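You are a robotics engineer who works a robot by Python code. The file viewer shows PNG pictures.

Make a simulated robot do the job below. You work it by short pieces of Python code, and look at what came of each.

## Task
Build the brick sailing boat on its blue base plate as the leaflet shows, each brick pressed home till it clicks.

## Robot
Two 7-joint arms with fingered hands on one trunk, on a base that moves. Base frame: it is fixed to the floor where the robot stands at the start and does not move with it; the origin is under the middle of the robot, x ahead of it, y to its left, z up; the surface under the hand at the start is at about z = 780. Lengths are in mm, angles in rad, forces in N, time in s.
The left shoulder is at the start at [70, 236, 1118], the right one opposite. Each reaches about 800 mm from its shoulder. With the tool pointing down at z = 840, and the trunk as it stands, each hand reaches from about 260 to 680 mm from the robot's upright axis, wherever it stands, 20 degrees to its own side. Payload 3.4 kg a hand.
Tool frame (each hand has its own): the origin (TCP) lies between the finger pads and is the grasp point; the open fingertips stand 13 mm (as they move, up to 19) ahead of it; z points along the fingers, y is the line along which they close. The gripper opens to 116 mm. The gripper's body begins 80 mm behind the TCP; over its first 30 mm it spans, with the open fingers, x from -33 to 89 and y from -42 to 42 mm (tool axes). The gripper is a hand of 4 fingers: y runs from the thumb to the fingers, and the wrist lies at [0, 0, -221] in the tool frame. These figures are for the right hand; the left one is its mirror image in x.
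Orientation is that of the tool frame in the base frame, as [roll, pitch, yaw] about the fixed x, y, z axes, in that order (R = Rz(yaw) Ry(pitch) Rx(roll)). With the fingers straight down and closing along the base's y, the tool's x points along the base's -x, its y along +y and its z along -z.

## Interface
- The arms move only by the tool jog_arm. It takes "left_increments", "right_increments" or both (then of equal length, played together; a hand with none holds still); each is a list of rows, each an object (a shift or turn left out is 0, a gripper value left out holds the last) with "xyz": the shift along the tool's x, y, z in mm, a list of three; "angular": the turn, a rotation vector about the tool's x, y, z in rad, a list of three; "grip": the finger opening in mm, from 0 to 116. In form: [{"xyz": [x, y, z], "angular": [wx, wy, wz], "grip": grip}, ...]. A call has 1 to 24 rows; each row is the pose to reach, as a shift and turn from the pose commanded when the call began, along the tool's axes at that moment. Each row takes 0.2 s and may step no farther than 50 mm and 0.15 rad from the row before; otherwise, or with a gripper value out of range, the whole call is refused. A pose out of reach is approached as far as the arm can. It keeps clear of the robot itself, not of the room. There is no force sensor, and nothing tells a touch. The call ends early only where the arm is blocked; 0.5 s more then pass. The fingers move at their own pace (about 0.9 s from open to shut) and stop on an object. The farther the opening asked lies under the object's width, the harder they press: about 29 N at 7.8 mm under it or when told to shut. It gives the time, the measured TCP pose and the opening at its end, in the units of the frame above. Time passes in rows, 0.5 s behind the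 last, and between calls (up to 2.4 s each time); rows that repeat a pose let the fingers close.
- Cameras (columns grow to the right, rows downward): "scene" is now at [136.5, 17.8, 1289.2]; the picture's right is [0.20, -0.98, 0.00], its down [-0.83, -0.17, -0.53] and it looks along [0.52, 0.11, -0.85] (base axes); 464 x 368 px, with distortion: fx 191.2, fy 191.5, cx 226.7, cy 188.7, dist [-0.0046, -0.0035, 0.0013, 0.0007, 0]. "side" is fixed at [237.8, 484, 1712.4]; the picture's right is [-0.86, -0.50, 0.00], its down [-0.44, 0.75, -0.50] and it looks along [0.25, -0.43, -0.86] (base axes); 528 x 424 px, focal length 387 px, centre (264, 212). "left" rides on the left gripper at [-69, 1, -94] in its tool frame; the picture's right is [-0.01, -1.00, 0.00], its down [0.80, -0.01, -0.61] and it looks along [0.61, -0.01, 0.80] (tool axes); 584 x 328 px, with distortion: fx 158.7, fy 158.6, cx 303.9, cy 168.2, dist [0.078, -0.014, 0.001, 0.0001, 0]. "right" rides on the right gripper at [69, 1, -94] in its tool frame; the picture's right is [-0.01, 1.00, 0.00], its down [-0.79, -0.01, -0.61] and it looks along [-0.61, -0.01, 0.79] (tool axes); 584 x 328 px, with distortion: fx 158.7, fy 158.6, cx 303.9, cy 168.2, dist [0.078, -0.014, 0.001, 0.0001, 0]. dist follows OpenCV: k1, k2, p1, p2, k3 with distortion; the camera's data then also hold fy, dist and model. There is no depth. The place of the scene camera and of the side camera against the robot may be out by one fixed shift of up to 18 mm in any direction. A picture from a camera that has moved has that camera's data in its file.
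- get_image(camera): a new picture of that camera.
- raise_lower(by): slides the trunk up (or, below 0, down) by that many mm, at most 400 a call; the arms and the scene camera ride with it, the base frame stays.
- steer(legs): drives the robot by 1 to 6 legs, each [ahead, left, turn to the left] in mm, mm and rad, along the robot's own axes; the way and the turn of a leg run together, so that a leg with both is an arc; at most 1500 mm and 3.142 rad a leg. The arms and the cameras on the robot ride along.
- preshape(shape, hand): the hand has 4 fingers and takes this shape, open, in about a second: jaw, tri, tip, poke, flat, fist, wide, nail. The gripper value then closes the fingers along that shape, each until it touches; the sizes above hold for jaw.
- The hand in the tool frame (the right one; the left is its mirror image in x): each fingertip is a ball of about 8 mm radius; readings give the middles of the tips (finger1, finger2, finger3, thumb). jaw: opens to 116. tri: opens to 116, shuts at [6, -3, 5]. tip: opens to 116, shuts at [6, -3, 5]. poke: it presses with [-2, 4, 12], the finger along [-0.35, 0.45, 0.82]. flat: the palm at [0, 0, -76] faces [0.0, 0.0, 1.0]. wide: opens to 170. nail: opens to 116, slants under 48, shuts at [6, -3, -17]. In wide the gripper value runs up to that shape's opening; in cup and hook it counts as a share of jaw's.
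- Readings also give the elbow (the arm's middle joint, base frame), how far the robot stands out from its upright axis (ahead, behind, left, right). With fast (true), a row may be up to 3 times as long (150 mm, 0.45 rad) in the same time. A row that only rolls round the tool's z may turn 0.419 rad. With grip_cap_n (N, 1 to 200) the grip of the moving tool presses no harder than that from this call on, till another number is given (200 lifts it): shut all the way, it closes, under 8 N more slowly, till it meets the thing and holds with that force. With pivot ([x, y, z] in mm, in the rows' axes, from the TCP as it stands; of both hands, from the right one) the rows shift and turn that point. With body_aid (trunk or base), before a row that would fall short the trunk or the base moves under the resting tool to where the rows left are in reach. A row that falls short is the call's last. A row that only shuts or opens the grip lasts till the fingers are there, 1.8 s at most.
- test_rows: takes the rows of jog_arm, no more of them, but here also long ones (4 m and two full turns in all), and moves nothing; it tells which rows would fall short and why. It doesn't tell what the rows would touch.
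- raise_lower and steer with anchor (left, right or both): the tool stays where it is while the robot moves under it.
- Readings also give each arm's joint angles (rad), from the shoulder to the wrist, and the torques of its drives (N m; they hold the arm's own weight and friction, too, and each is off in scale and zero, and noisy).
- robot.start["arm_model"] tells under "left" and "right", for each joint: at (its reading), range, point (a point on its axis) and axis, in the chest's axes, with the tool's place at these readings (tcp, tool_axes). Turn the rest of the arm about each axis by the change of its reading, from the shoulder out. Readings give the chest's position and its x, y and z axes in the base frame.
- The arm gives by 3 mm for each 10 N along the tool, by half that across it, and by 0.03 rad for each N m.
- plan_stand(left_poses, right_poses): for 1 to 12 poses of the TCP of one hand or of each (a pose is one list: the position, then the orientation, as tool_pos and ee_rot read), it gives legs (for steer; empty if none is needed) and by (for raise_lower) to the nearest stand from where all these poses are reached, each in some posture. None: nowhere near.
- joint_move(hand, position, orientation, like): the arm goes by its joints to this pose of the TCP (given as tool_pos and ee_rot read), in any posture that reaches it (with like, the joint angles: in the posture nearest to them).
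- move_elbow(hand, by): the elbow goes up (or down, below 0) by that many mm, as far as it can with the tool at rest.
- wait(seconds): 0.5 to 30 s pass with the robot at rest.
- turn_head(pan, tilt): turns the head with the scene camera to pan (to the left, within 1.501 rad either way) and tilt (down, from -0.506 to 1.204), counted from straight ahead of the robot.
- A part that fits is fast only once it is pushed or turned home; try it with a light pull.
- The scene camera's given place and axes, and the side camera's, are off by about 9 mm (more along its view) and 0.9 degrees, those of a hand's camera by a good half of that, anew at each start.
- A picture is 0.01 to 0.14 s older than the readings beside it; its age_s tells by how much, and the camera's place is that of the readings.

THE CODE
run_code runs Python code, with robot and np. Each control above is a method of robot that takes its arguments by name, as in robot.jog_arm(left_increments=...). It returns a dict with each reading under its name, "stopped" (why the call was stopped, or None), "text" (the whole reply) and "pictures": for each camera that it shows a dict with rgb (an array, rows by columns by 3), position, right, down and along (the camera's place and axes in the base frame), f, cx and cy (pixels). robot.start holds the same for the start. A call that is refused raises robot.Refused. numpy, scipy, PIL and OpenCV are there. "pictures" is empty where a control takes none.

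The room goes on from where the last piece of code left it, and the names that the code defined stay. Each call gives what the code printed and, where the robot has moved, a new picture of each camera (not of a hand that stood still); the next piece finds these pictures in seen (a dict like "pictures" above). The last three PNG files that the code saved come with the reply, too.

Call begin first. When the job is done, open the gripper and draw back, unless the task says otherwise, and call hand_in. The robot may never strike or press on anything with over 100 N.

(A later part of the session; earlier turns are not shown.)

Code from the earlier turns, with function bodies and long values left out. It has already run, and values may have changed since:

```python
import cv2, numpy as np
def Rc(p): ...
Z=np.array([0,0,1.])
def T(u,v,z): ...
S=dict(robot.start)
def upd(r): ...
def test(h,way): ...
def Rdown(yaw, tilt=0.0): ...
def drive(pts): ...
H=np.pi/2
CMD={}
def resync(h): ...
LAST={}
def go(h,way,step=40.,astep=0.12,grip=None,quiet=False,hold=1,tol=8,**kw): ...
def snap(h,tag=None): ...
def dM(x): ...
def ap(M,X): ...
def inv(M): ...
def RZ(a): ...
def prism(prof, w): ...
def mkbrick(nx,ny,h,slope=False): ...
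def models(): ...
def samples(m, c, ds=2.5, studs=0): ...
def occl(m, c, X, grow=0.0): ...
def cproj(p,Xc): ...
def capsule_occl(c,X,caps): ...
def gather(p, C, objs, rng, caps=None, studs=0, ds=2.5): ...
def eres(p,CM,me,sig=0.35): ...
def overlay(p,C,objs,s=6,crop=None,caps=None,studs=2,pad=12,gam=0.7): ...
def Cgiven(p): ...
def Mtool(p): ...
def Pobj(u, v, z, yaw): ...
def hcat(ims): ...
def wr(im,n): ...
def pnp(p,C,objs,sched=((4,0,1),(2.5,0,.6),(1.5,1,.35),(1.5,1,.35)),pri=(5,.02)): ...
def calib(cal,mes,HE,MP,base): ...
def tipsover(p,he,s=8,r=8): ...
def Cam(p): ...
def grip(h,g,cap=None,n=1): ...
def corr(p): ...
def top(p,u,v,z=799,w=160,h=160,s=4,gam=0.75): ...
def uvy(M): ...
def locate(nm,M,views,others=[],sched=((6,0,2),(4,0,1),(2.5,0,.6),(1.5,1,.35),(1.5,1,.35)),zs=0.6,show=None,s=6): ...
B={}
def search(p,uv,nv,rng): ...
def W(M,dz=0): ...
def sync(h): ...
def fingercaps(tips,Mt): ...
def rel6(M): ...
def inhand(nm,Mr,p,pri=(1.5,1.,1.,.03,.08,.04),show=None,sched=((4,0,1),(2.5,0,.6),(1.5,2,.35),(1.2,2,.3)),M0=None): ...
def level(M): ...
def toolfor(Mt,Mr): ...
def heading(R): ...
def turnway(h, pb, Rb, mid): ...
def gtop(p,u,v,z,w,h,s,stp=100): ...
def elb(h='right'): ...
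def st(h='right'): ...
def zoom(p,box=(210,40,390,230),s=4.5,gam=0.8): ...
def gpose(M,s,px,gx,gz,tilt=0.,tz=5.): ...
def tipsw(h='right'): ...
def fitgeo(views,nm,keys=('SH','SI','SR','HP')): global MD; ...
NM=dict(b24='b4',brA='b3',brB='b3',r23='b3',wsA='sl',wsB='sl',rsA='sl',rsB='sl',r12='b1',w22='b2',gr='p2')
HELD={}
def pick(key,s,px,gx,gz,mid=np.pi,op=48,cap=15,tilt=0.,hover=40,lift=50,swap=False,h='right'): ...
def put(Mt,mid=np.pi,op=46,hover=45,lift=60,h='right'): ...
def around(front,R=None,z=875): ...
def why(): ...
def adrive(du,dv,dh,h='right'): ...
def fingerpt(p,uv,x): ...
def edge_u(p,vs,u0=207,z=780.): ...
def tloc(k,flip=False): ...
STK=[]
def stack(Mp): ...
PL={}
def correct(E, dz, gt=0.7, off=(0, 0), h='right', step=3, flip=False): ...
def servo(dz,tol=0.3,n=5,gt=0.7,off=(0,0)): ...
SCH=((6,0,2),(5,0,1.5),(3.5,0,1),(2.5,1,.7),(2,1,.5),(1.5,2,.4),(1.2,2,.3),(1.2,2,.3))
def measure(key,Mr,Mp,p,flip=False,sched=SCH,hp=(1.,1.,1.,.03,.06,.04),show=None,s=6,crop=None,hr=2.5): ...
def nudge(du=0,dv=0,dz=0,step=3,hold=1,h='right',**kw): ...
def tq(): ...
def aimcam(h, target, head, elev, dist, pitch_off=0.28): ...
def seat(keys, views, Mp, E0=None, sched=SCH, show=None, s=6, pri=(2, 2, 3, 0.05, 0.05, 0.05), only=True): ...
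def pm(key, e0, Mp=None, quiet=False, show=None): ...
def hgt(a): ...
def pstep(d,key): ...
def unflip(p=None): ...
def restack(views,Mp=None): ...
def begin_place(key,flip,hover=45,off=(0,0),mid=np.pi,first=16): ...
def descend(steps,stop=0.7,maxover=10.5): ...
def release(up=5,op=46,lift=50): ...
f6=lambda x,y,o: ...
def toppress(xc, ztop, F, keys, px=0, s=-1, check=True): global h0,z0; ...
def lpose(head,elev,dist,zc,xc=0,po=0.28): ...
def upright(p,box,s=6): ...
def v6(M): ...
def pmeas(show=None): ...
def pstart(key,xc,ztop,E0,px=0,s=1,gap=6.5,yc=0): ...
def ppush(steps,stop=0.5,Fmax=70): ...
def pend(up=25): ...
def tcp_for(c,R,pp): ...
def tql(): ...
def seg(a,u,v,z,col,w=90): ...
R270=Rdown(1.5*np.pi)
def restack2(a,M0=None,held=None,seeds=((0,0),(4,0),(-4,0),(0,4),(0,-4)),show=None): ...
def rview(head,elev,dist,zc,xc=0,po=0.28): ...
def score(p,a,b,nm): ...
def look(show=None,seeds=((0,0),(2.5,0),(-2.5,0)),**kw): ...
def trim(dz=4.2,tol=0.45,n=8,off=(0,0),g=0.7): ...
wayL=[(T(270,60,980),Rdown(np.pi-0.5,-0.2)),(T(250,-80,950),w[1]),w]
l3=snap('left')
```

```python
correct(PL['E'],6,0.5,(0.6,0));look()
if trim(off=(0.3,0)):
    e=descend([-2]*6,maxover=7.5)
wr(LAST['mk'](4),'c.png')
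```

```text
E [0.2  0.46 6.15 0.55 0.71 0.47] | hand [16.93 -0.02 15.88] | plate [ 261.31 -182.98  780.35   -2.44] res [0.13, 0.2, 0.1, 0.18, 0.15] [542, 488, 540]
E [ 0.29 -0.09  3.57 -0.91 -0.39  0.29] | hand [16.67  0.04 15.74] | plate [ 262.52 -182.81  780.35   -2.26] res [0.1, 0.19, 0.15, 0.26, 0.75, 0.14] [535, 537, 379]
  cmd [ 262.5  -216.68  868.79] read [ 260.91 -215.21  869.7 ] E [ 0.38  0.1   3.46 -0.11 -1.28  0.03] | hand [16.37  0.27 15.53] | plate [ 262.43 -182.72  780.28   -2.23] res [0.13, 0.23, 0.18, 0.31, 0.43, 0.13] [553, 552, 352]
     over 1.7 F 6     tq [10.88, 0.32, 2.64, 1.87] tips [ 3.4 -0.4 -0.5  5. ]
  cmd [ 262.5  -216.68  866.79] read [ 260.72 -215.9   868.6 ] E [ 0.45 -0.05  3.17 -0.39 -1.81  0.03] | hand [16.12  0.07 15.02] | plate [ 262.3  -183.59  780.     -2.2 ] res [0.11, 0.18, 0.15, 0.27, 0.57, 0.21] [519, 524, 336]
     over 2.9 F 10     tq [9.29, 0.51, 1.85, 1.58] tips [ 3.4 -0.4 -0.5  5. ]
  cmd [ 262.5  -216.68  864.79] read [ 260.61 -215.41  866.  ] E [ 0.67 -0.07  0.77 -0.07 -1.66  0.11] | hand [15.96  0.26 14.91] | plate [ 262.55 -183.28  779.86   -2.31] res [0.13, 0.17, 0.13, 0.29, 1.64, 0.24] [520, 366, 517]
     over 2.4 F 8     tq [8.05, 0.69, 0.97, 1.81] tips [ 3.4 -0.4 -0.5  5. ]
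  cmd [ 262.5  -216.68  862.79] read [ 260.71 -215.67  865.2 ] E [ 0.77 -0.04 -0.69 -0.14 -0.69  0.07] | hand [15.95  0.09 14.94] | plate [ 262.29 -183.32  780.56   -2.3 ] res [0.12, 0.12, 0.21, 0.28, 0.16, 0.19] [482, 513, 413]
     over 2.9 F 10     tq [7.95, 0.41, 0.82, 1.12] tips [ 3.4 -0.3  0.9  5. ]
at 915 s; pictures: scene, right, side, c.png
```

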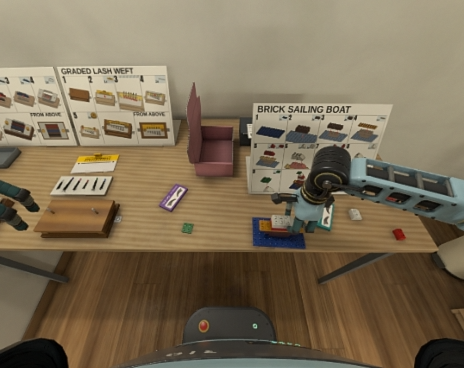

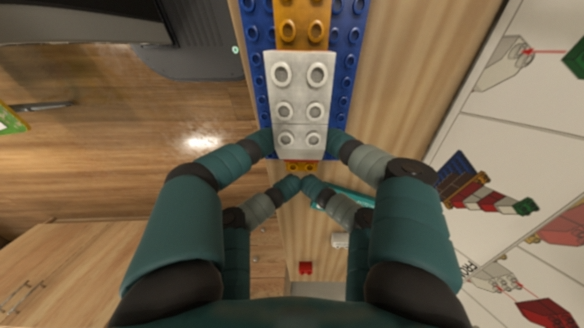

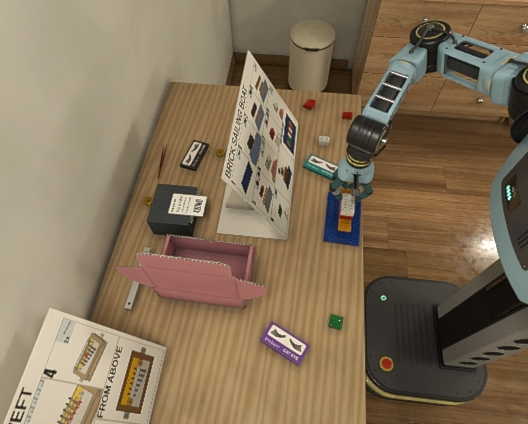

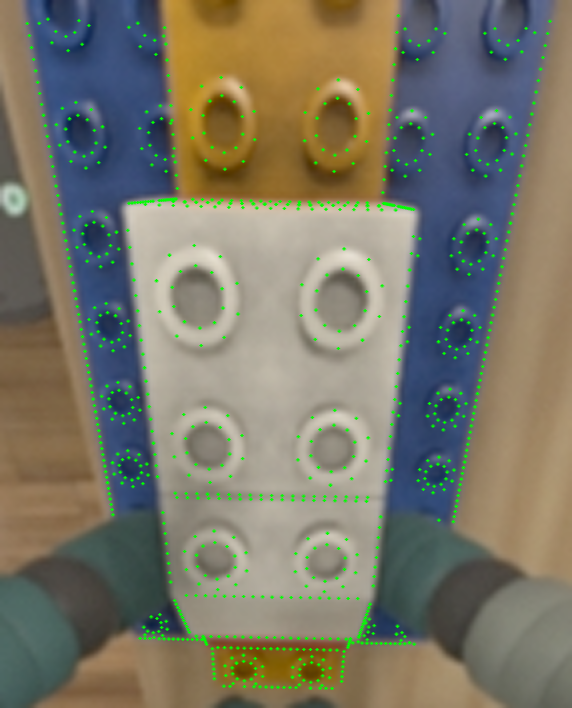

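```python
for d in (-2,-2):
    nudge(dz=d,step=2);look();tq()
a,b=release(up=6.5,lift=60);STK.append('wsB')
E=seat(['wsB'],[a,b],PL['Mp'],sched=SCH[2:],show='c.png',s=4)
go('right',[(T(262,-330,960),Rdown(np.pi))])
drive([(-118,-190,0)]);resync('right');resync('left')
go('right',[(T(260,-545,880),Rdown(H))],grip=46)
a=snap('right');B['r12']=locate('b1',Pobj(256.4,-564,780,0),[a],sched=SCH[1:],show='d.png')
```

```text
cmd [ 262.5  -216.68  860.79] read [ 260.02 -215.27  863.1 ] E [ 0.64 -0.11 -0.48 -0.51 -0.52  0.37] | hand [15.95  0.43 14.11] | plate [ 262.09 -183.17  779.05   -2.32] res [0.06, 0.19, 0.14, 0.29, 0.21, 0.23] [479, 363, 477]
     tq [6.65, 0.58, 0.16, 1.15] tips [ 3.4 -0.6  0.4  4.3]
  cmd [ 262.5  -216.68  858.79] read [ 260.02 -215.27  862.6 ] E [ 0.64 -0.   -0.67  0.05 -0.08  0.11] | hand [15.88  0.56 13.69] | plate [ 262.1  -183.64  779.1    -2.32] res [0.12, 0.21, 0.17, 0.18, 0.23, 0.23] [440, 366, 425]
     tq [5.54, 0.57, -0.32, 0.58] tips [ 3.4 -0.6 -0.1  4.3]
  cmd [ 262.5  -216.68  865.29] read [ 260.03 -215.49  864.4 ] 
grip 46.3 [[17.9, 31.3, 4.6], [-18.9, 30.2, 4.2], [-18.5, -30.0, 4.6], [18.8, -31.6, 4.0]]
  cmd [ 262.5  -216.68  879.29] read [ 260.33 -216.05  878.4 ] 
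  cmd [ 262.5  -216.68  925.29] read [ 260.91 -215.97  924.9 ] 
seat wsB [ 0.5  -0.   -0.23 -0.11 -0.27  0.27]
  res [[0.14, 0.19, 0.15, 0.22, 0.31, 0.21], [0.14, 0.2, 0.1, 0.25, 0.18, 0.23]]
  plate [ 263.21 -183.49  780.77   -2.26]
right at [ 259.05 -329.2   958.  ] err [-2.95  0.8  -2.  ] mrad [ 1. -0. -4.] open 46.5
base [-119.78 -185.51    0.01]
right at [ 259.44 -546.54  879.6 ] err [-0.56 -1.54 -0.4 ] mrad [2. 4. 3.] open 46.5
b1 [ 255.65 -564.23  779.91   -0.31] med res [0.15] dv [0.   0.   0.09]
at 932 s; pictures: scene, right, left, side, c.png, d.png
```

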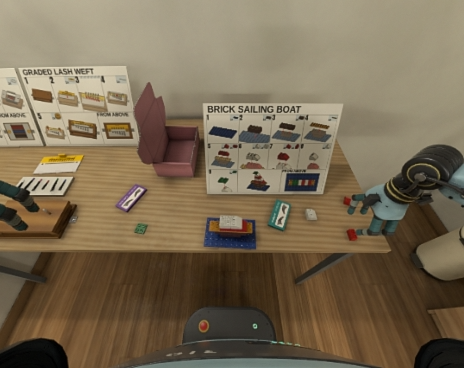

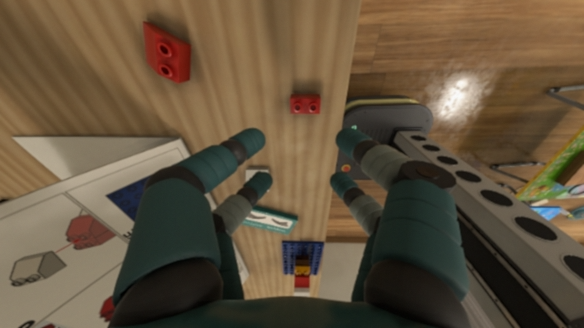

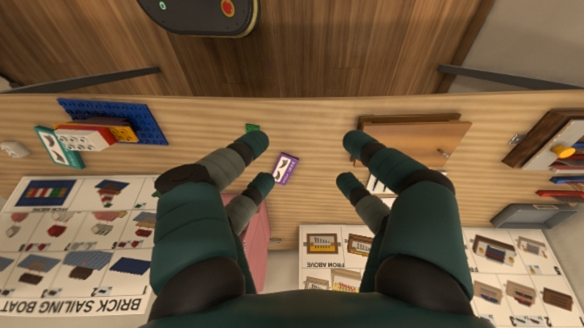

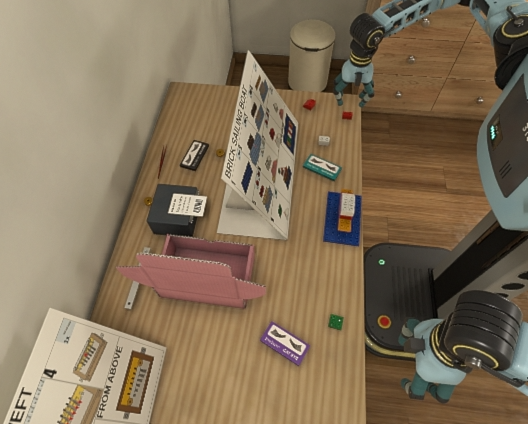

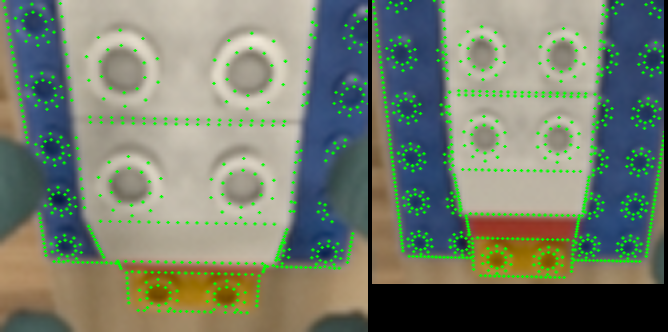

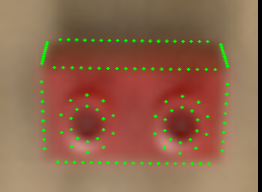

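```python
def pick2(key,s,px,gx,gz,op=46,cap=29,hover=40,lift=70,tol=0.9,h='right',mid=np.pi):
    nm=NM[key];Gp=gpose(B[key],s,px,gx,gz)
    go(h,turnway(h,*W(Gp,hover),mid),grip=op)
    B[key]=locate(nm,B[key],[snap(h)],zs=0.4);Gp=gpose(B[key],s,px,gx,gz);want=inv(Gp)@B[key]
    go(h,[W(Gp,14)],step=15,quiet=True);go(h,[W(Gp,0.5)],step=6)
    for i in range(4):
        b=snap(h);Mr=inhand(nm,inv(Mtool(b))@B[key],b);d=Mr[:3,3]-want[:3,3]
        if np.abs(d).max()<tol or i==3: break
        go(h,[(CMD[h][0]+CMD[h][1]@d*0.8,None)],step=3,quiet=True)
    grip(h,20,cap=cap);upd(robot.wait(seconds=0.5))
    go(h,[(CMD[h][0]+lift*Z,None)],step=10)
    c=snap(h);Mr=inhand(nm,Mr,c);HELD[h]=(key,Mr);print(S[h+'_fingertips'],rel6(inv(want)@Mr))
    wr(hcat([zoom(b,(220,80,380,220),3),zoom(c,(220,80,380,220),3),LAST['ov']]),'b.png');st(h)
pick2('r12',1,19,0,12)
```

```text
right at [ 255.24 -545.17  837.8 ] err [-0.51  0.06  0.89] mrad [ 2.  3. -2.] open 46.5
b1 [ 255.25 -562.97  779.85    0.1 ] med res [0.1] dv [-0.   -0.    0.15]
right at [ 254.73 -544.84  798.3 ] err [-0.48 -0.87  0.95] mrad [ 1. -4.  0.] open 46.5
inhand [19.13 -0.11 18.45] change [ 0.98 -0.31 -0.01] [-0.14 -1.2   0.43] res 0.2
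inhand [20.18 -0.07 16.81] change [ 0.63 -0.82 -0.37] [-0.11 -1.59 -0.08] res 0.16
inhand [18.97  0.72 16.63] change [ 1.32  0.51 -1.3 ] [-0.54 -1.78  0.17] res 0.17
grip 23.3 [[19.5, 22.5, 5.0], [-19.2, 6.1, -0.6], [-18.6, -5.3, 0.1], [17.7, -19.8, 3.4]]
right at [ 254.52 -545.84  867.1 ] err [-0.84 -0.82  0.76] mrad [ 1. -5.  0.] open 22.3
inhand [18.62  0.53 17.41] change [-0.37  0.2  -0.77] [ 1.01  1.3  -0.09] res 0.11
[[19.5, 22.5, 5.0], [-18.7, 7.1, -0.4], [-19.3, -6.3, 0.6], [18.3, -20.9, 4.9]] [-0.38 -0.53 -0.41  0.21 -0.53  0.09]
tcp [ 254.52 -545.84  867.1 ] elbow [  -5.09 -692.3  1158.9 ] q [0.976, 1.508, -1.255, 2.103, -1.747, 1.346, 0.616] chest z 1178.7
at 940 s; pictures: scene, right, side, b.png
```

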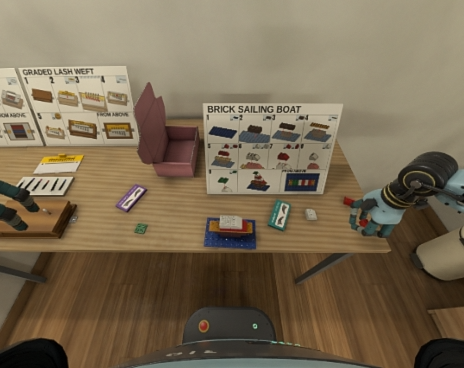

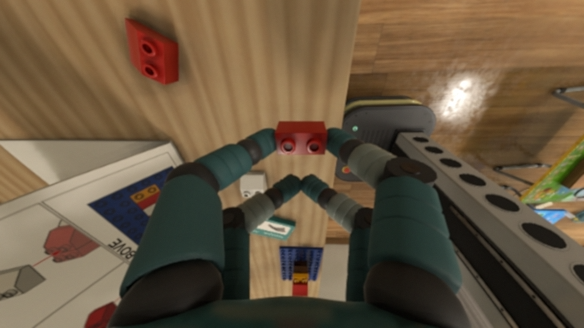

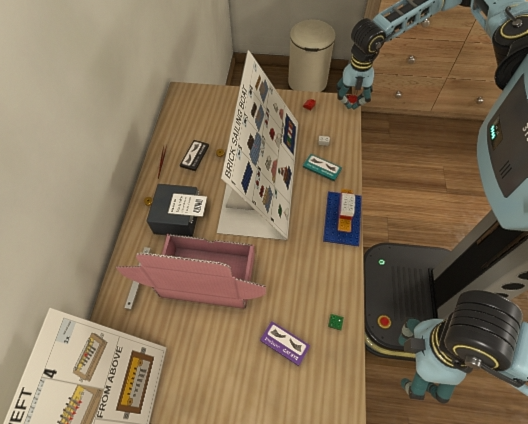

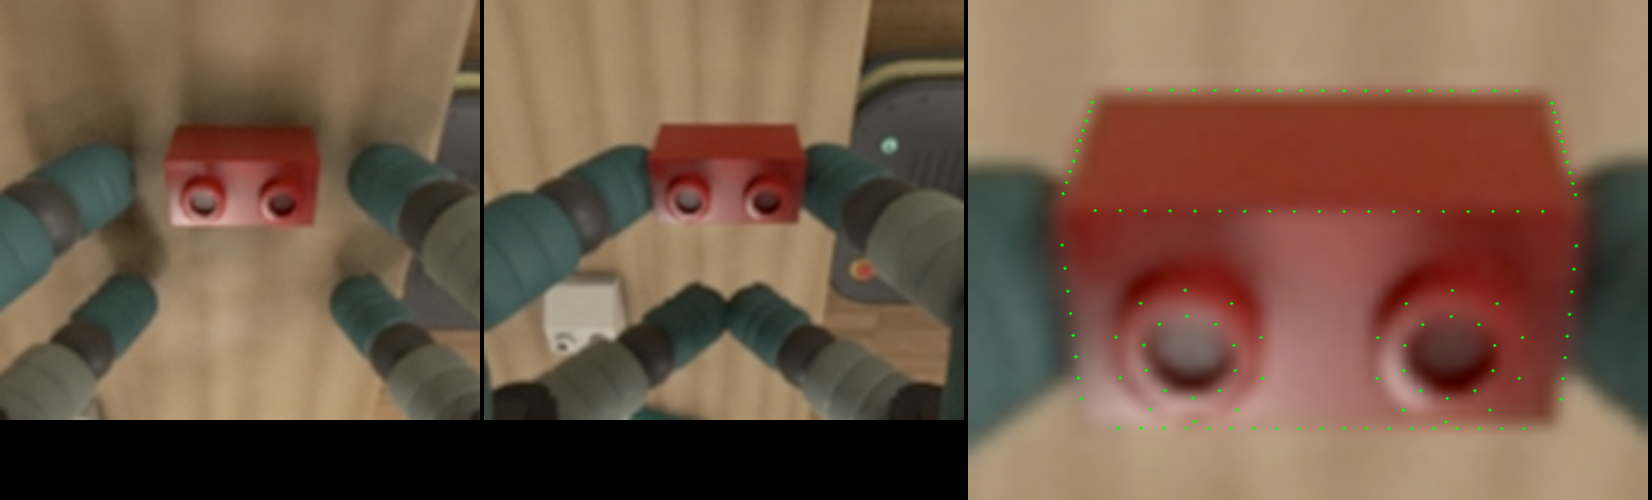

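```python
go('right',[(T(255,-520,950),None),(T(262,-180,950),None)],step=35)
restack2(snap('right'),Pobj(261.5,-182.5,780,np.radians(-2.35)),HELD['right'],seeds=((0,0),(3,0),(-3,0)),show='b.png')
begin_place('r12',False,hover=40)
servo(7,tol=0.6,n=2,off=(-0.3,0));wr(LAST['mk'](4),'c.png');tq()
```

```text
right at [ 262.04 -181.1   949.6 ] err [ 0.04 -1.1  -0.4 ] mrad [-1.  1. -1.] open 22.8
  seed 0 0 [ 261.86 -182.13  780.55   -2.19] 533.0
  seed 3 0 [ 261.86 -182.13  780.55   -2.19] 532.0
  seed -3 0 [ 261.87 -182.13  780.5    -2.2 ] 540.0
right at [ 265.14 -140.87  925.4 ] err [ 1.07 -1.31 -1.61] mrad [-5. -3.  1.] open 21.5
right at [ 263.12 -139.24  904.4 ] err [-0.95  0.32  1.39] mrad [4. 4. 1.] open 22.8
E [-0.44 -0.24 16.53 -0.39  0.42  0.41] | hand [18.56  0.29 17.41] | plate [ 261.33 -182.78  780.94   -2.45] res [0.09, 0.18, 0.06, 0.16, 0.25] [461, 352, 314]
tcp [ 263.12 -139.24  904.4 ] elbow [ 214.99 -443.38 1100.6 ] q [1.272, 0.183, -1.442, 1.716, -1.848, 1.677, 1.543] chest z 1177.7
E [-1.59 -0.24  7.52 -0.3   0.47 -0.22] | hand [18.47  0.43 17.53] | plate [ 262.79 -183.66  780.54   -2.26] res [0.1, 0.18, 0.12, 0.16, 0.15] [457, 337, 300]
E [-0.52 -0.24  7.13  0.18 -0.36 -0.36] | hand [18.44  0.37 17.59] | plate [ 262.67 -183.07  780.48   -2.28] res [0.12, 0.16, 0.2, 0.35, 0.28] [452, 325, 452]
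     tq [14.88, -1.43, 4.02, 2.13] tips [5.  0.3 1.  3.1]
at 949 s; pictures: scene, right, side, b.png, c.png
```

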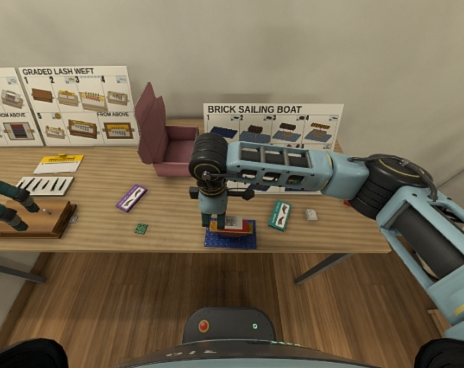

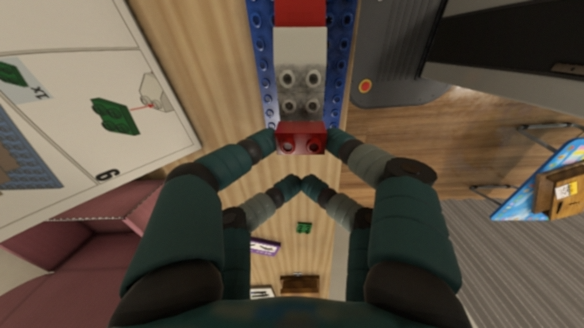

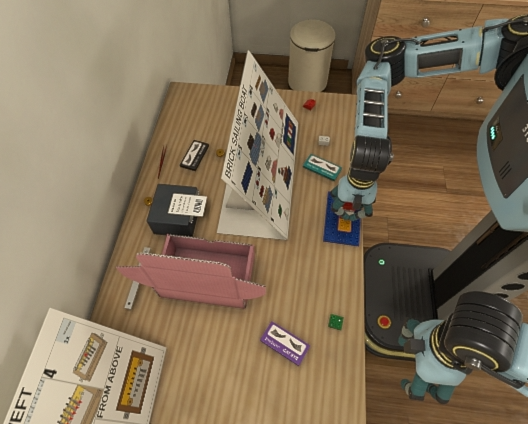

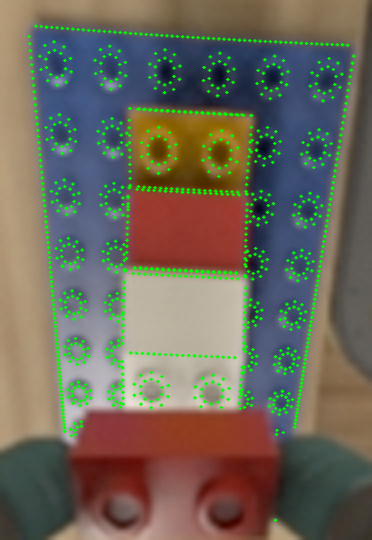

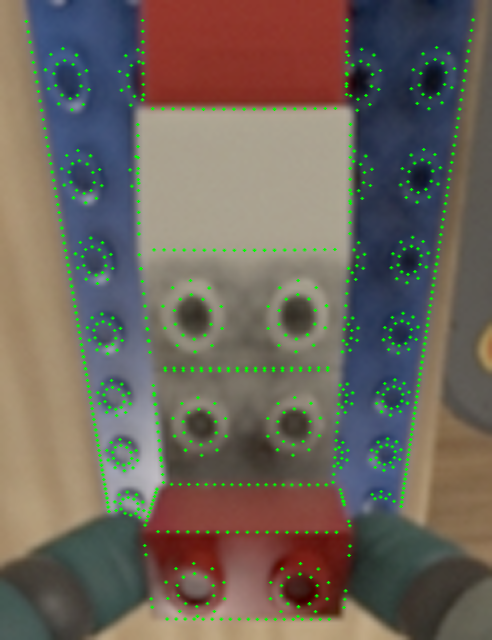

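```python
if trim(off=(-0.35,0)):
    e=descend([-1.5]*6,maxover=5.5)
wr(LAST['mk'](4),'c.png')
```

```text
E [ 0.91 -0.06  4.1  -0.42 -0.22  0.35] | hand [18.44  0.32 17.69] | plate [ 261.9  -182.73  780.98   -2.18] res [0.1, 0.2, 0.16, 0.1, 0.22] [428, 289, 430]
E [-0.92 -0.35  3.72  0.39 -0.47 -1.66] | hand [18.85  0.56 18.2 ] | plate [ 261.85 -183.2   779.62   -2.26] res [0.14, 0.17, 0.22, 0.26, 0.31] [436, 323, 266]
E [-1.27 -0.12  4.48 -0.58  0.48  1.57] | hand [18.5   0.64 17.67] | plate [ 261.93 -183.41  779.84   -2.35] res [0.1, 0.17, 0.28, 0.15, 0.22] [443, 299, 271]
E [-0.09 -0.27  4.26  1.02 -0.22 -0.33] | hand [18.39  0.58 18.02] | plate [ 263.19 -183.31  780.71   -2.17] res [0.07, 0.16, 0.3, 0.08, 0.31] [424, 279, 421]
  cmd [ 264.88 -140.83  888.71] read [ 264.34 -140.96  891.3 ] E [-0.22 -0.09  3.03  0.17 -0.29  0.08] | hand [18.44  0.63 17.79] | plate [ 262.37 -183.87  781.     -2.28] res [0.08, 0.14, 0.22, 0.37, 0.33] [439, 329, 295]
     over 0.0 F 0     tq [15.18, -1.07, 3.93, 1.41] tips [5.4 0.2 0.6 5.6]
  cmd [ 264.88 -140.83  887.21] read [ 265.05 -140.83  889.9 ] E [-0.62 -0.05  2.55  0.78  0.78  0.05] | hand [18.11  0.63 17.46] | plate [ 263.01 -183.78  780.43   -2.4 ] res [0.14, 0.15, 0.22, 0.48, 0.23] [447, 337, 438]
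     over 0.7 F 2     tq [14.07, -1.2, 3.31, 1.99] tips [5.4 2.6 0.6 5.6]
  cmd [ 264.88 -140.83  885.71] read [ 263.88 -140.    889.  ] E [-0.51 -0.06  1.62  0.74  1.43  0.23] | hand [18.04  0.53 17.11] | plate [ 261.96 -183.1   780.91   -2.26] res [0.11, 0.19, 0.17, 0.39, 0.28] [383, 274, 381]
     over 0.9 F 3     tq [13.11, -1.24, 2.69, 1.69] tips [ 5.4 -0.2  0.8  5. ]
  cmd [ 264.88 -140.83  884.21] read [ 264.72 -139.82  888.2 ] E [-0.24 -0.08  1.79  0.95  0.09  0.21] | hand [18.27  0.36 16.48] | plate [ 262.75 -182.96  780.6    -2.44] res [0.06, 0.18, 0.17, 0.2, 0.38] [419, 295, 413]
     over 2.0 F 7     tq [12.84, -1.17, 2.48, 1.7] tips [ 4.4 -0.2 -0.7  4.3]
  cmd [ 264.88 -140.83  882.71] read [ 265.41 -139.24  887.2 ] E [-0.3   0.04  0.75  0.97  0.03  0.12] | hand [18.29  0.62 16.47] | plate [ 263.06 -182.48  780.66   -2.45] res [0.07, 0.2, 0.12, 0.13, 0.31] [405, 281, 406]
     over 2.4 F 8     tq [13.02, -1.13, 2.65, 0.95] tips [5.2 1.  1.4 4.3]
  cmd [ 264.88 -140.83  881.21] read [ 263.6  -141.18  885.4 ] E [-0.03 -0.   -0.89  0.18 -0.18  0.22] | hand [18.56  0.48 16.12] | plate [ 261.45 -184.47  780.87   -2.46] res [0.1, 0.2, 0.1, 0.11, 0.37] [391, 391, 299]
     over 1.9 F 6     tq [12.26, -1.33, 2.23, 1.34] tips [ 4.8 -0.1  0.1  4.3]
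at 959 s; pictures: scene, right, side, c.png
```

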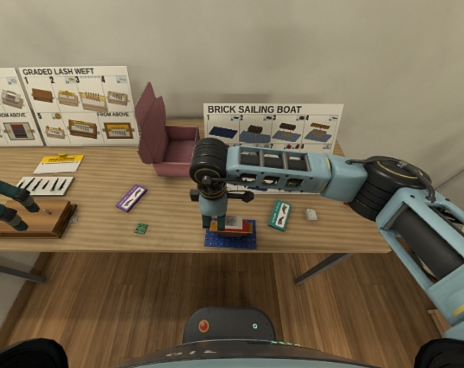

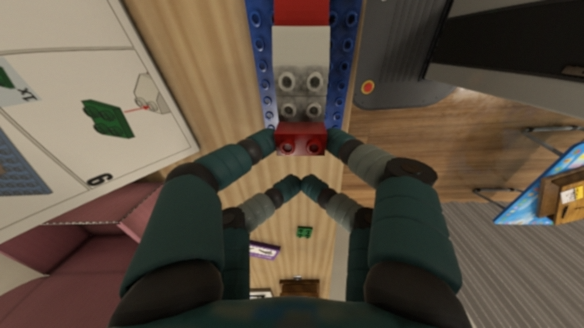

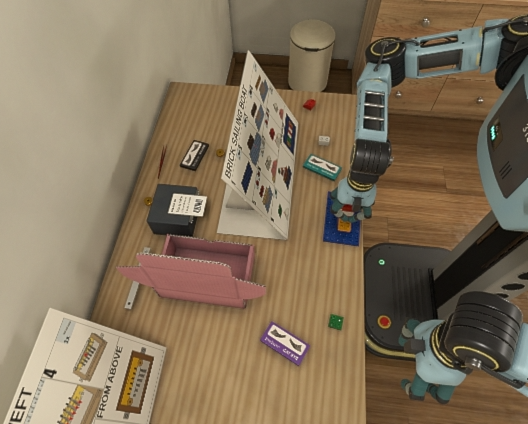

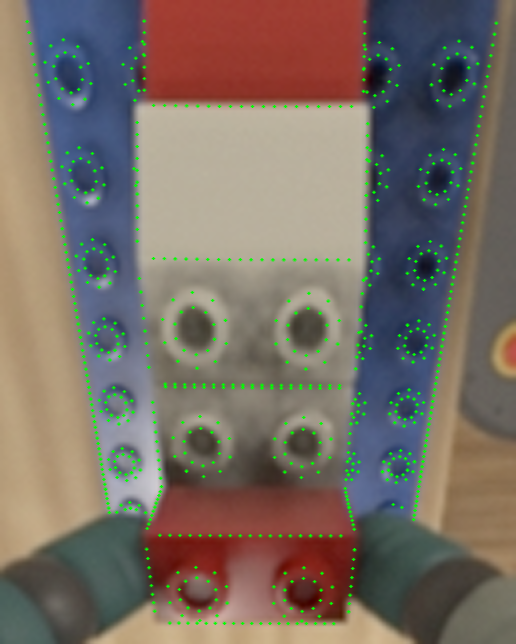

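```python
for d in (-1.5,-1.5):
    nudge(dz=d,step=2);look();tq()
a,b=release(up=4.5,lift=60);STK.append('r12')
E=seat(['r12'],[a,b],PL['Mp'],sched=SCH[2:],show='c.png',s=4)
go('right',[(T(262,-180,960),None),(T(290,-560,950),Rdown(0.9))])
Gp=gpose(B['rsB'],-1,19,-3,11.5);print(np.degrees(heading(Gp[:3,:3])))
print(test('right',[W(Gp,90),W(Gp,0)])[:400])
```

```text
cmd [ 264.88 -140.83  879.71] read [ 263.46 -141.24  885.1 ] E [-0.15  0.01 -1.11  0.19 -0.09  0.19] | hand [18.48  0.35 16.11] | plate [ 261.38 -184.45  780.77   -2.47] res [0.1, 0.17, 0.1, 0.13, 0.33] [403, 267, 398]
     tq [11.35, -1.16, 1.43, 1.35] tips [4.  1.2 0.1 4.8]
  cmd [ 264.88 -140.83  878.21] read [ 264.   -140.49  884.  ] E [-0.33  0.07 -1.27  0.42  0.14  0.14] | hand [18.36  0.22 15.94] | plate [ 262.14 -183.76  780.04   -2.44] res [0.12, 0.16, 0.12, 0.16, 0.31] [437, 307, 435]
     tq [10.34, -1.04, 0.91, 0.9] tips [ 4.  -0.1 -0.1  5. ]
  cmd [ 264.88 -140.83  882.71] read [ 265.34 -141.17  885.3 ] 
grip 46.2 [[19.0, 31.6, 5.3], [-19.6, 29.2, 5.0], [-19.4, -29.6, 4.7], [17.7, -32.1, 4.3]]
  cmd [ 264.88 -140.83  896.71] read [ 264.21 -141.01  899.8 ] 
  cmd [ 264.88 -140.83  942.71] read [ 265.63 -140.75  945.7 ] 
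seat r12 [-0.15 -0.08 -0.61 -0.19 -0.8   0.64]
  res [[0.19, 0.18, 0.11, 0.22, 0.19], [0.14, 0.15, 0.07, 0.12, 0.53, 0.1]]
  plate [ 262.5  -182.6   780.48   -2.6 ]
right at [ 288.67 -560.59  948.6 ] err [-1.33 -0.59 -1.4 ] mrad [ 4.  0. -2.] open 45.9
-26.41327179474826
every row is in reach
right fingertips at the last pose, as now bent (base frame): [[586.0, -371.0, 793.0], [624.0, -373.0, 793.0], [621.0, -435.0, 793.0], [584.0, -433.0, 794.0]]
at 970 s; pictures: scene, right, side, c.png
```

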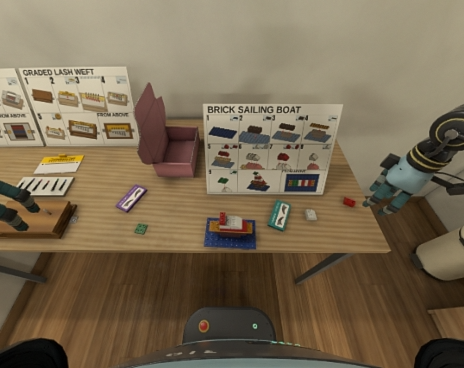

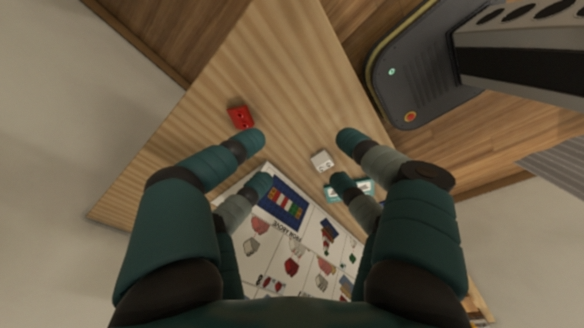

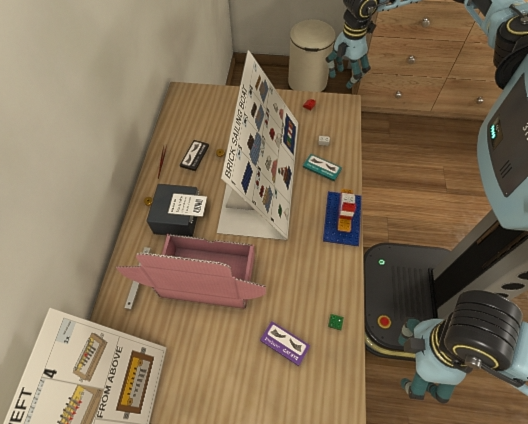

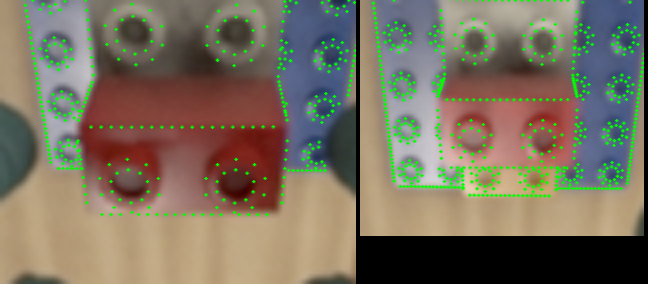

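```python
go('right',[W(Gp,90)])
pick2('rsB',-1,19,-3,11.5,mid=0.5)
```

```text
right at [ 394.68 -609.74  886.9 ] err [-1.43 -0.47  0.25] mrad [ 9.  5. -4.] open 45.9
right at [ 395.26 -609.66  838.2 ] err [-0.85 -0.39  1.55] mrad [ 6.  5. -2.] open 45.9
sl [ 382.07 -604.13  780.4    63.83] med res [0.23] dv [-0.   -0.   -0.56]
right at [ 392.04 -609.04  796.3 ] err [-4.39  2.15 -1.1 ] mrad [ 6.  2. -7.] open 45.9
inhand [13.89  0.1  16.63] change [-2.84  0.27 -0.67] [-0.09  0.04  0.54] res 0.16
inhand [15.69 -0.28 16.81] change [-0.89  0.68 -1.54] [0.16 0.4  0.23] res 0.11
grip 25.5 [[19.8, 20.5, 4.4], [-18.6, 4.7, -1.0], [-19.1, -4.9, -1.1], [17.8, -20.1, 3.5]]
right at [ 395.67 -611.25  866.5 ] err [-2.32  0.61 -0.8 ] mrad [ 6.  2. -9.] open 23.8
inhand [15.69  0.48 15.9 ] change [-0.    0.76  0.92] [-0.56 -0.55  0.46] res 0.14
[[19.8, 20.5, 4.4], [-19.1, 4.7, -0.1], [-19.3, -5.9, 0.5], [17.9, -20.3, 4.5]] [ 0.31  0.48  0.6  -0.72 -0.43  0.97]
tcp [ 395.67 -611.25  866.5 ] elbow [  97.69 -652.04 1124.2 ] q [1.161, 1.096, -1.265, 1.333, -1.73, 1.466, 2.258] chest z 1176.7
at 980 s; pictures: scene, right, side, b.png
```

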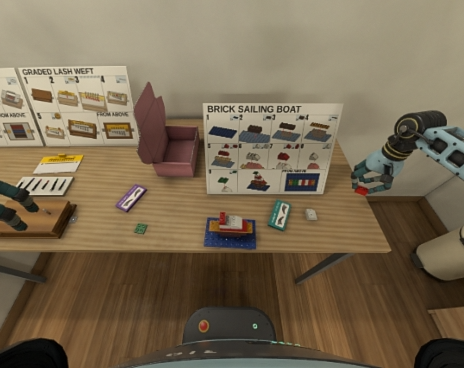

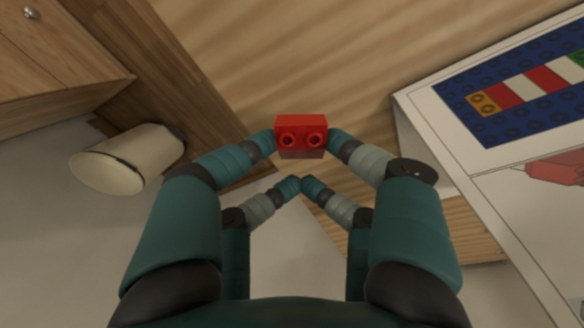

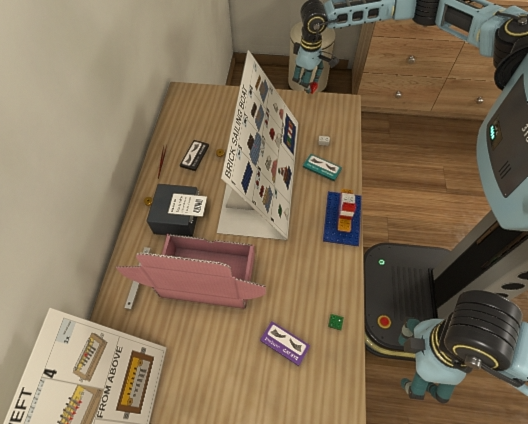

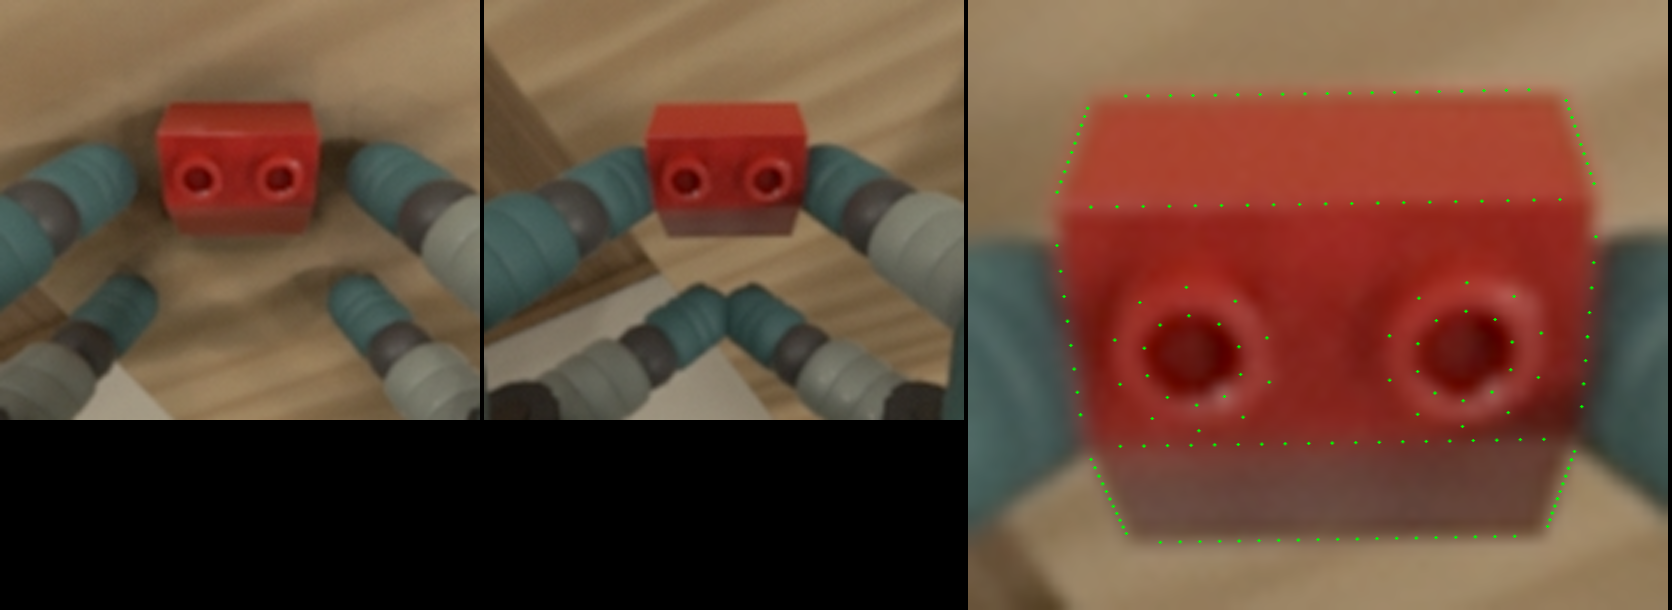

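```python
go('right',[(T(320,-590,900),Rdown(0.3)),(T(280,-540,940),Rdown(H)),(T(270,-450,955),Rdown(np.pi)),(T(262,-330,955),Rdown(1.4*np.pi)),(T(262,-205,955),R270)],step=35)
a=snap('right');HELD['right']=('rsB',inhand('sl',HELD['right'][1],a))
restack2(a,Pobj(262,-183,780,np.radians(-2.45)),HELD['right'],seeds=((0,0),(3,0),(-3,0)))
begin_place('rsB',False,hover=42,off=(3,0),first=28)
servo(26,tol=0.9,n=2,off=(2.5,0));wr(LAST['mk'](4),'b.png')
servo(10,tol=0.9,n=2,off=(2.0,0));wr(LAST['mk'](4),'c.png');tq()
```

```text
right at [ 262.64 -205.08  954.7 ] err [ 0.64 -0.08 -0.3 ] mrad [ 5.  2. -3.] open 23.7
inhand [15.65  0.12 16.03] change [ 0.03 -0.35 -0.14] [ 1.24 -0.27 -0.39] res 0.17
  seed 0 0 [ 263.42 -182.99  779.76   -2.52] 640.0
  seed 3 0 [ 263.42 -182.99  779.71   -2.53] 650.0
  seed -3 0 [ 263.42 -182.99  779.74   -2.52] 646.0
right at [ 262.56 -202.98  927.7 ] err [ 0.26 -1.36  0.07] mrad [ 4.  0. -2.] open 23.4
right at [ 262.51 -199.04  915.9 ] err [0.21 2.58 2.27] mrad [ 4.  0. -2.] open 23.4
E [ 0.01  1.61 29.71  0.12 -0.39 -0.08] | hand [15.71  0.09 15.95] | plate [ 262.76 -183.16  780.69   -2.6 ] res [0.15, 0.14, 0.14, 0.18, 0.09, 0.11] [767, 770, 769]
tcp [ 262.51 -199.04  915.9 ] elbow [ 209.35 -497.65 1114.9 ] q [1.314, 0.4, -1.443, 1.906, -1.785, 1.665, -1.599] chest z 1175.9
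E [ 1.76 -0.08 25.97 -0.42 -0.68 -0.83] | hand [16.34  0.04 16.12] | plate [ 263.35 -183.49  779.19   -2.54] res [0.2, 0.13, 0.12, 0.23, 0.06, 0.15] [708, 713, 713]
E [ 2.72 -0.47 25.69 -0.52  0.52 -0.12] | hand [16.35 -0.   16.08] | plate [ 262.21 -183.5   779.21   -2.51] res [0.16, 0.14, 0.09, 0.21, 0.11, 0.21] [725, 455, 730]
E [ 2.3  -0.56 10.44 -0.32 -0.39 -0.13] | hand [16.18 -0.02 16.21] | plate [ 263.61 -183.62  779.43   -2.39] res [0.15, 0.17, 0.09, 0.12, 0.08, 0.24] [741, 467, 744]
     tq [14.07, -1.05, 3.74, 1.62] tips [ 4.4 -0.1  0.5  4.1]
at 997 s; pictures: scene, right, side, b.png, c.png
```

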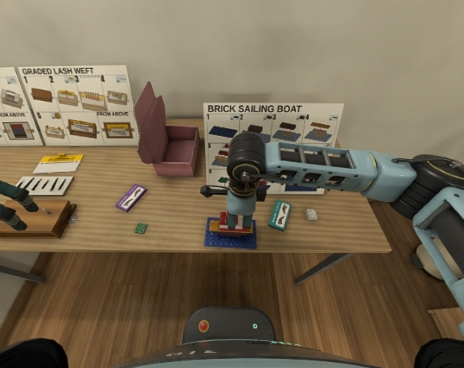

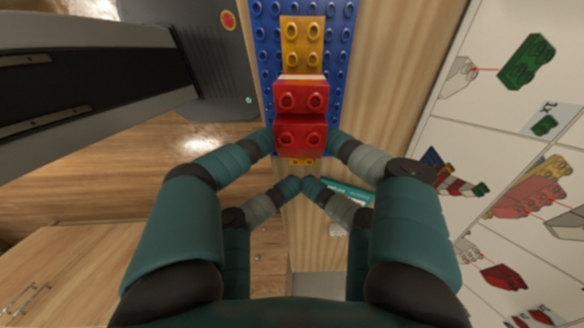

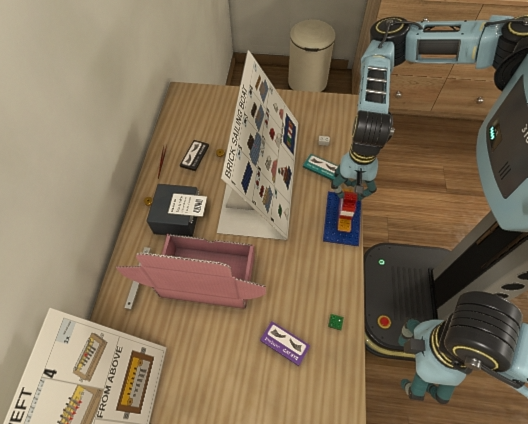

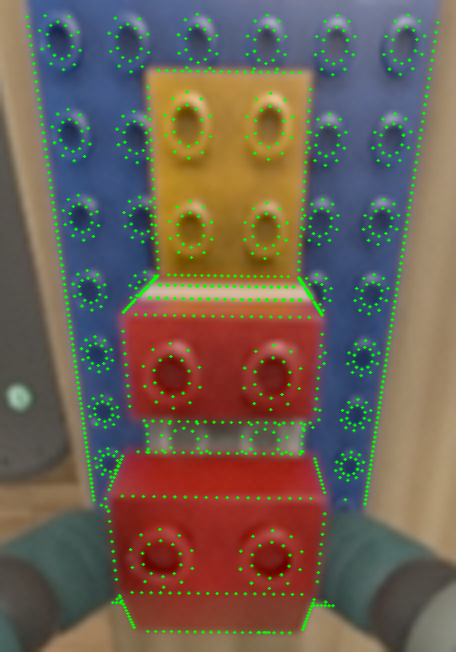

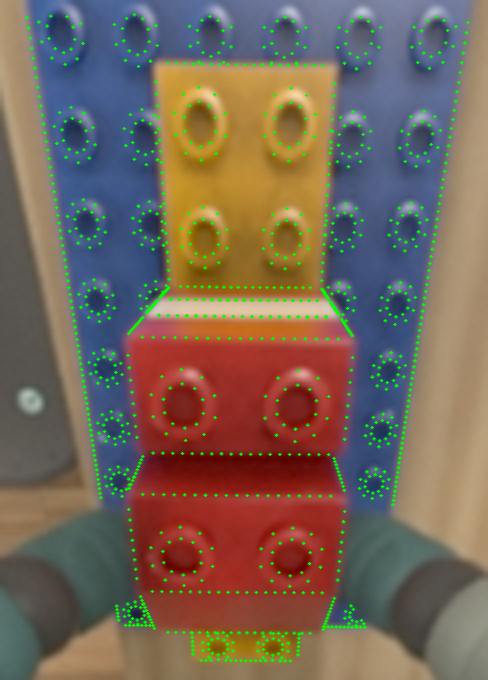

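```python
correct(PL['E'],6,0.5,(0.8,0));look()
if trim(off=(0.4,0)):
    e=descend([-2]*6,maxover=7.5,stop=0.3)
wr(LAST['mk'](4),'c.png')
```

```text
E [ 1.81  0.53  5.68  0.12 -1.45  0.23] | hand [15.7  -0.05 16.22] | plate [ 262.07 -183.55  780.68   -2.43] res [0.21, 0.12, 0.17, 0.2, 0.19, 0.14, 0.25] [766, 522, 577]
E [-0.07 -0.07  3.8  -0.08  0.18  1.07] | hand [15.72 -0.02 16.13] | plate [ 262.53 -183.38  780.07   -2.29] res [0.13, 0.15, 0.18, 0.2, 1.39, 0.09, 0.79, 0.18] [778, 494, 767]
E [-0.05  0.28  4.71  0.18  0.1   0.29] | hand [15.79  0.04 16.1 ] | plate [ 262.78 -183.22  779.7    -2.3 ] res [0.17, 0.17, 0.13, 0.16, 1.74, 0.1, 0.69, 0.16] [779, 526, 482]
E [ 0.03 -0.74  5.29 -0.19 -0.03 -0.3 ] | hand [15.82  0.   16.05] | plate [ 263.45 -183.88  779.9    -2.24] res [0.17, 0.18, 0.18, 0.17, 1.27, 0.16, 0.26, 0.16] [771, 771, 502]
E [-0.12  0.02  3.79  0.06  0.12  0.21] | hand [15.82  0.04 16.  ] | plate [ 262.97 -183.53  780.57   -2.3 ] res [0.14, 0.14, 0.22, 0.21, 1.86, 0.08, 0.78, 0.14] [783, 509, 509]
E [-0.    0.02  3.35  0.05  0.23  0.19] | hand [15.83  0.06 16.  ] | plate [ 262.74 -184.74  780.78   -2.46] res [0.12, 0.1, 0.15, 0.07, 0.87, 0.05, 0.68, 0.18] [794, 793, 520]
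  cmd [ 261.31 -202.74  885.2 ] read [ 261.19 -200.86  888.9 ] E [ 0.02 -0.08  2.94 -0.26 -0.3   0.53] | hand [15.71  0.04 15.8 ] | plate [ 263.01 -184.87  780.95   -2.36] res [0.12, 0.16, 0.18, 0.24, 0.7, 0.22, 0.42, 0.28] [762, 547, 470]
     over 1.4 F 5     tq [12.58, -0.44, 2.78, 1.31] tips [ 4.4 -0.1  0.5  3.4]
  cmd [ 261.31 -202.74  883.2 ] read [ 260.95 -200.65  888.5 ] E [ 0.18 -0.07  2.45 -0.27 -1.48  0.44] | hand [15.25  0.07 15.53] | plate [ 262.87 -184.78  781.33   -2.41] res [0.13, 0.14, 0.12, 0.28, 0.88, 0.12, 0.51, 0.22] [785, 516, 490]
     over 2.6 F 9     tq [11.2, -0.26, 1.58, 1.19] tips [ 4.4 -0.1  0.5  3.4]
  cmd [ 261.31 -202.74  881.2 ] read [ 261.27 -199.92  887.1 ] E [ 0.29 -0.05  1.71 -0.14 -2.18  0.1 ] | hand [14.96  0.05 15.3 ] | plate [ 262.99 -184.27  780.85   -2.34] res [0.11, 0.16, 0.18, 0.21, 1.0, 0.12, 0.22, 0.33] [772, 487, 763]
     over 3.7 F 12     tq [10.96, -0.55, 0.85, 0.64] tips [ 4.4 -0.1  0.5  3.4]
  cmd [ 261.31 -202.74  879.2 ] read [ 260.32 -199.84  884.3 ] E [ 0.81  0.08 -0.24  0.49 -2.33 -0.06] | hand [14.56  0.17 15.49] | plate [ 261.83 -184.23  779.81   -2.34] res [0.14, 0.12, 0.13, 0.15, 1.09, 0.11, 0.12, 0.21] [794, 527, 484]
     over 3.9 F 13     tq [10.82, -0.31, 1.32, 1.22] tips [ 4.4 -0.1  0.5  3.4]
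at 1004 s; pictures: scene, right, side, c.png
```

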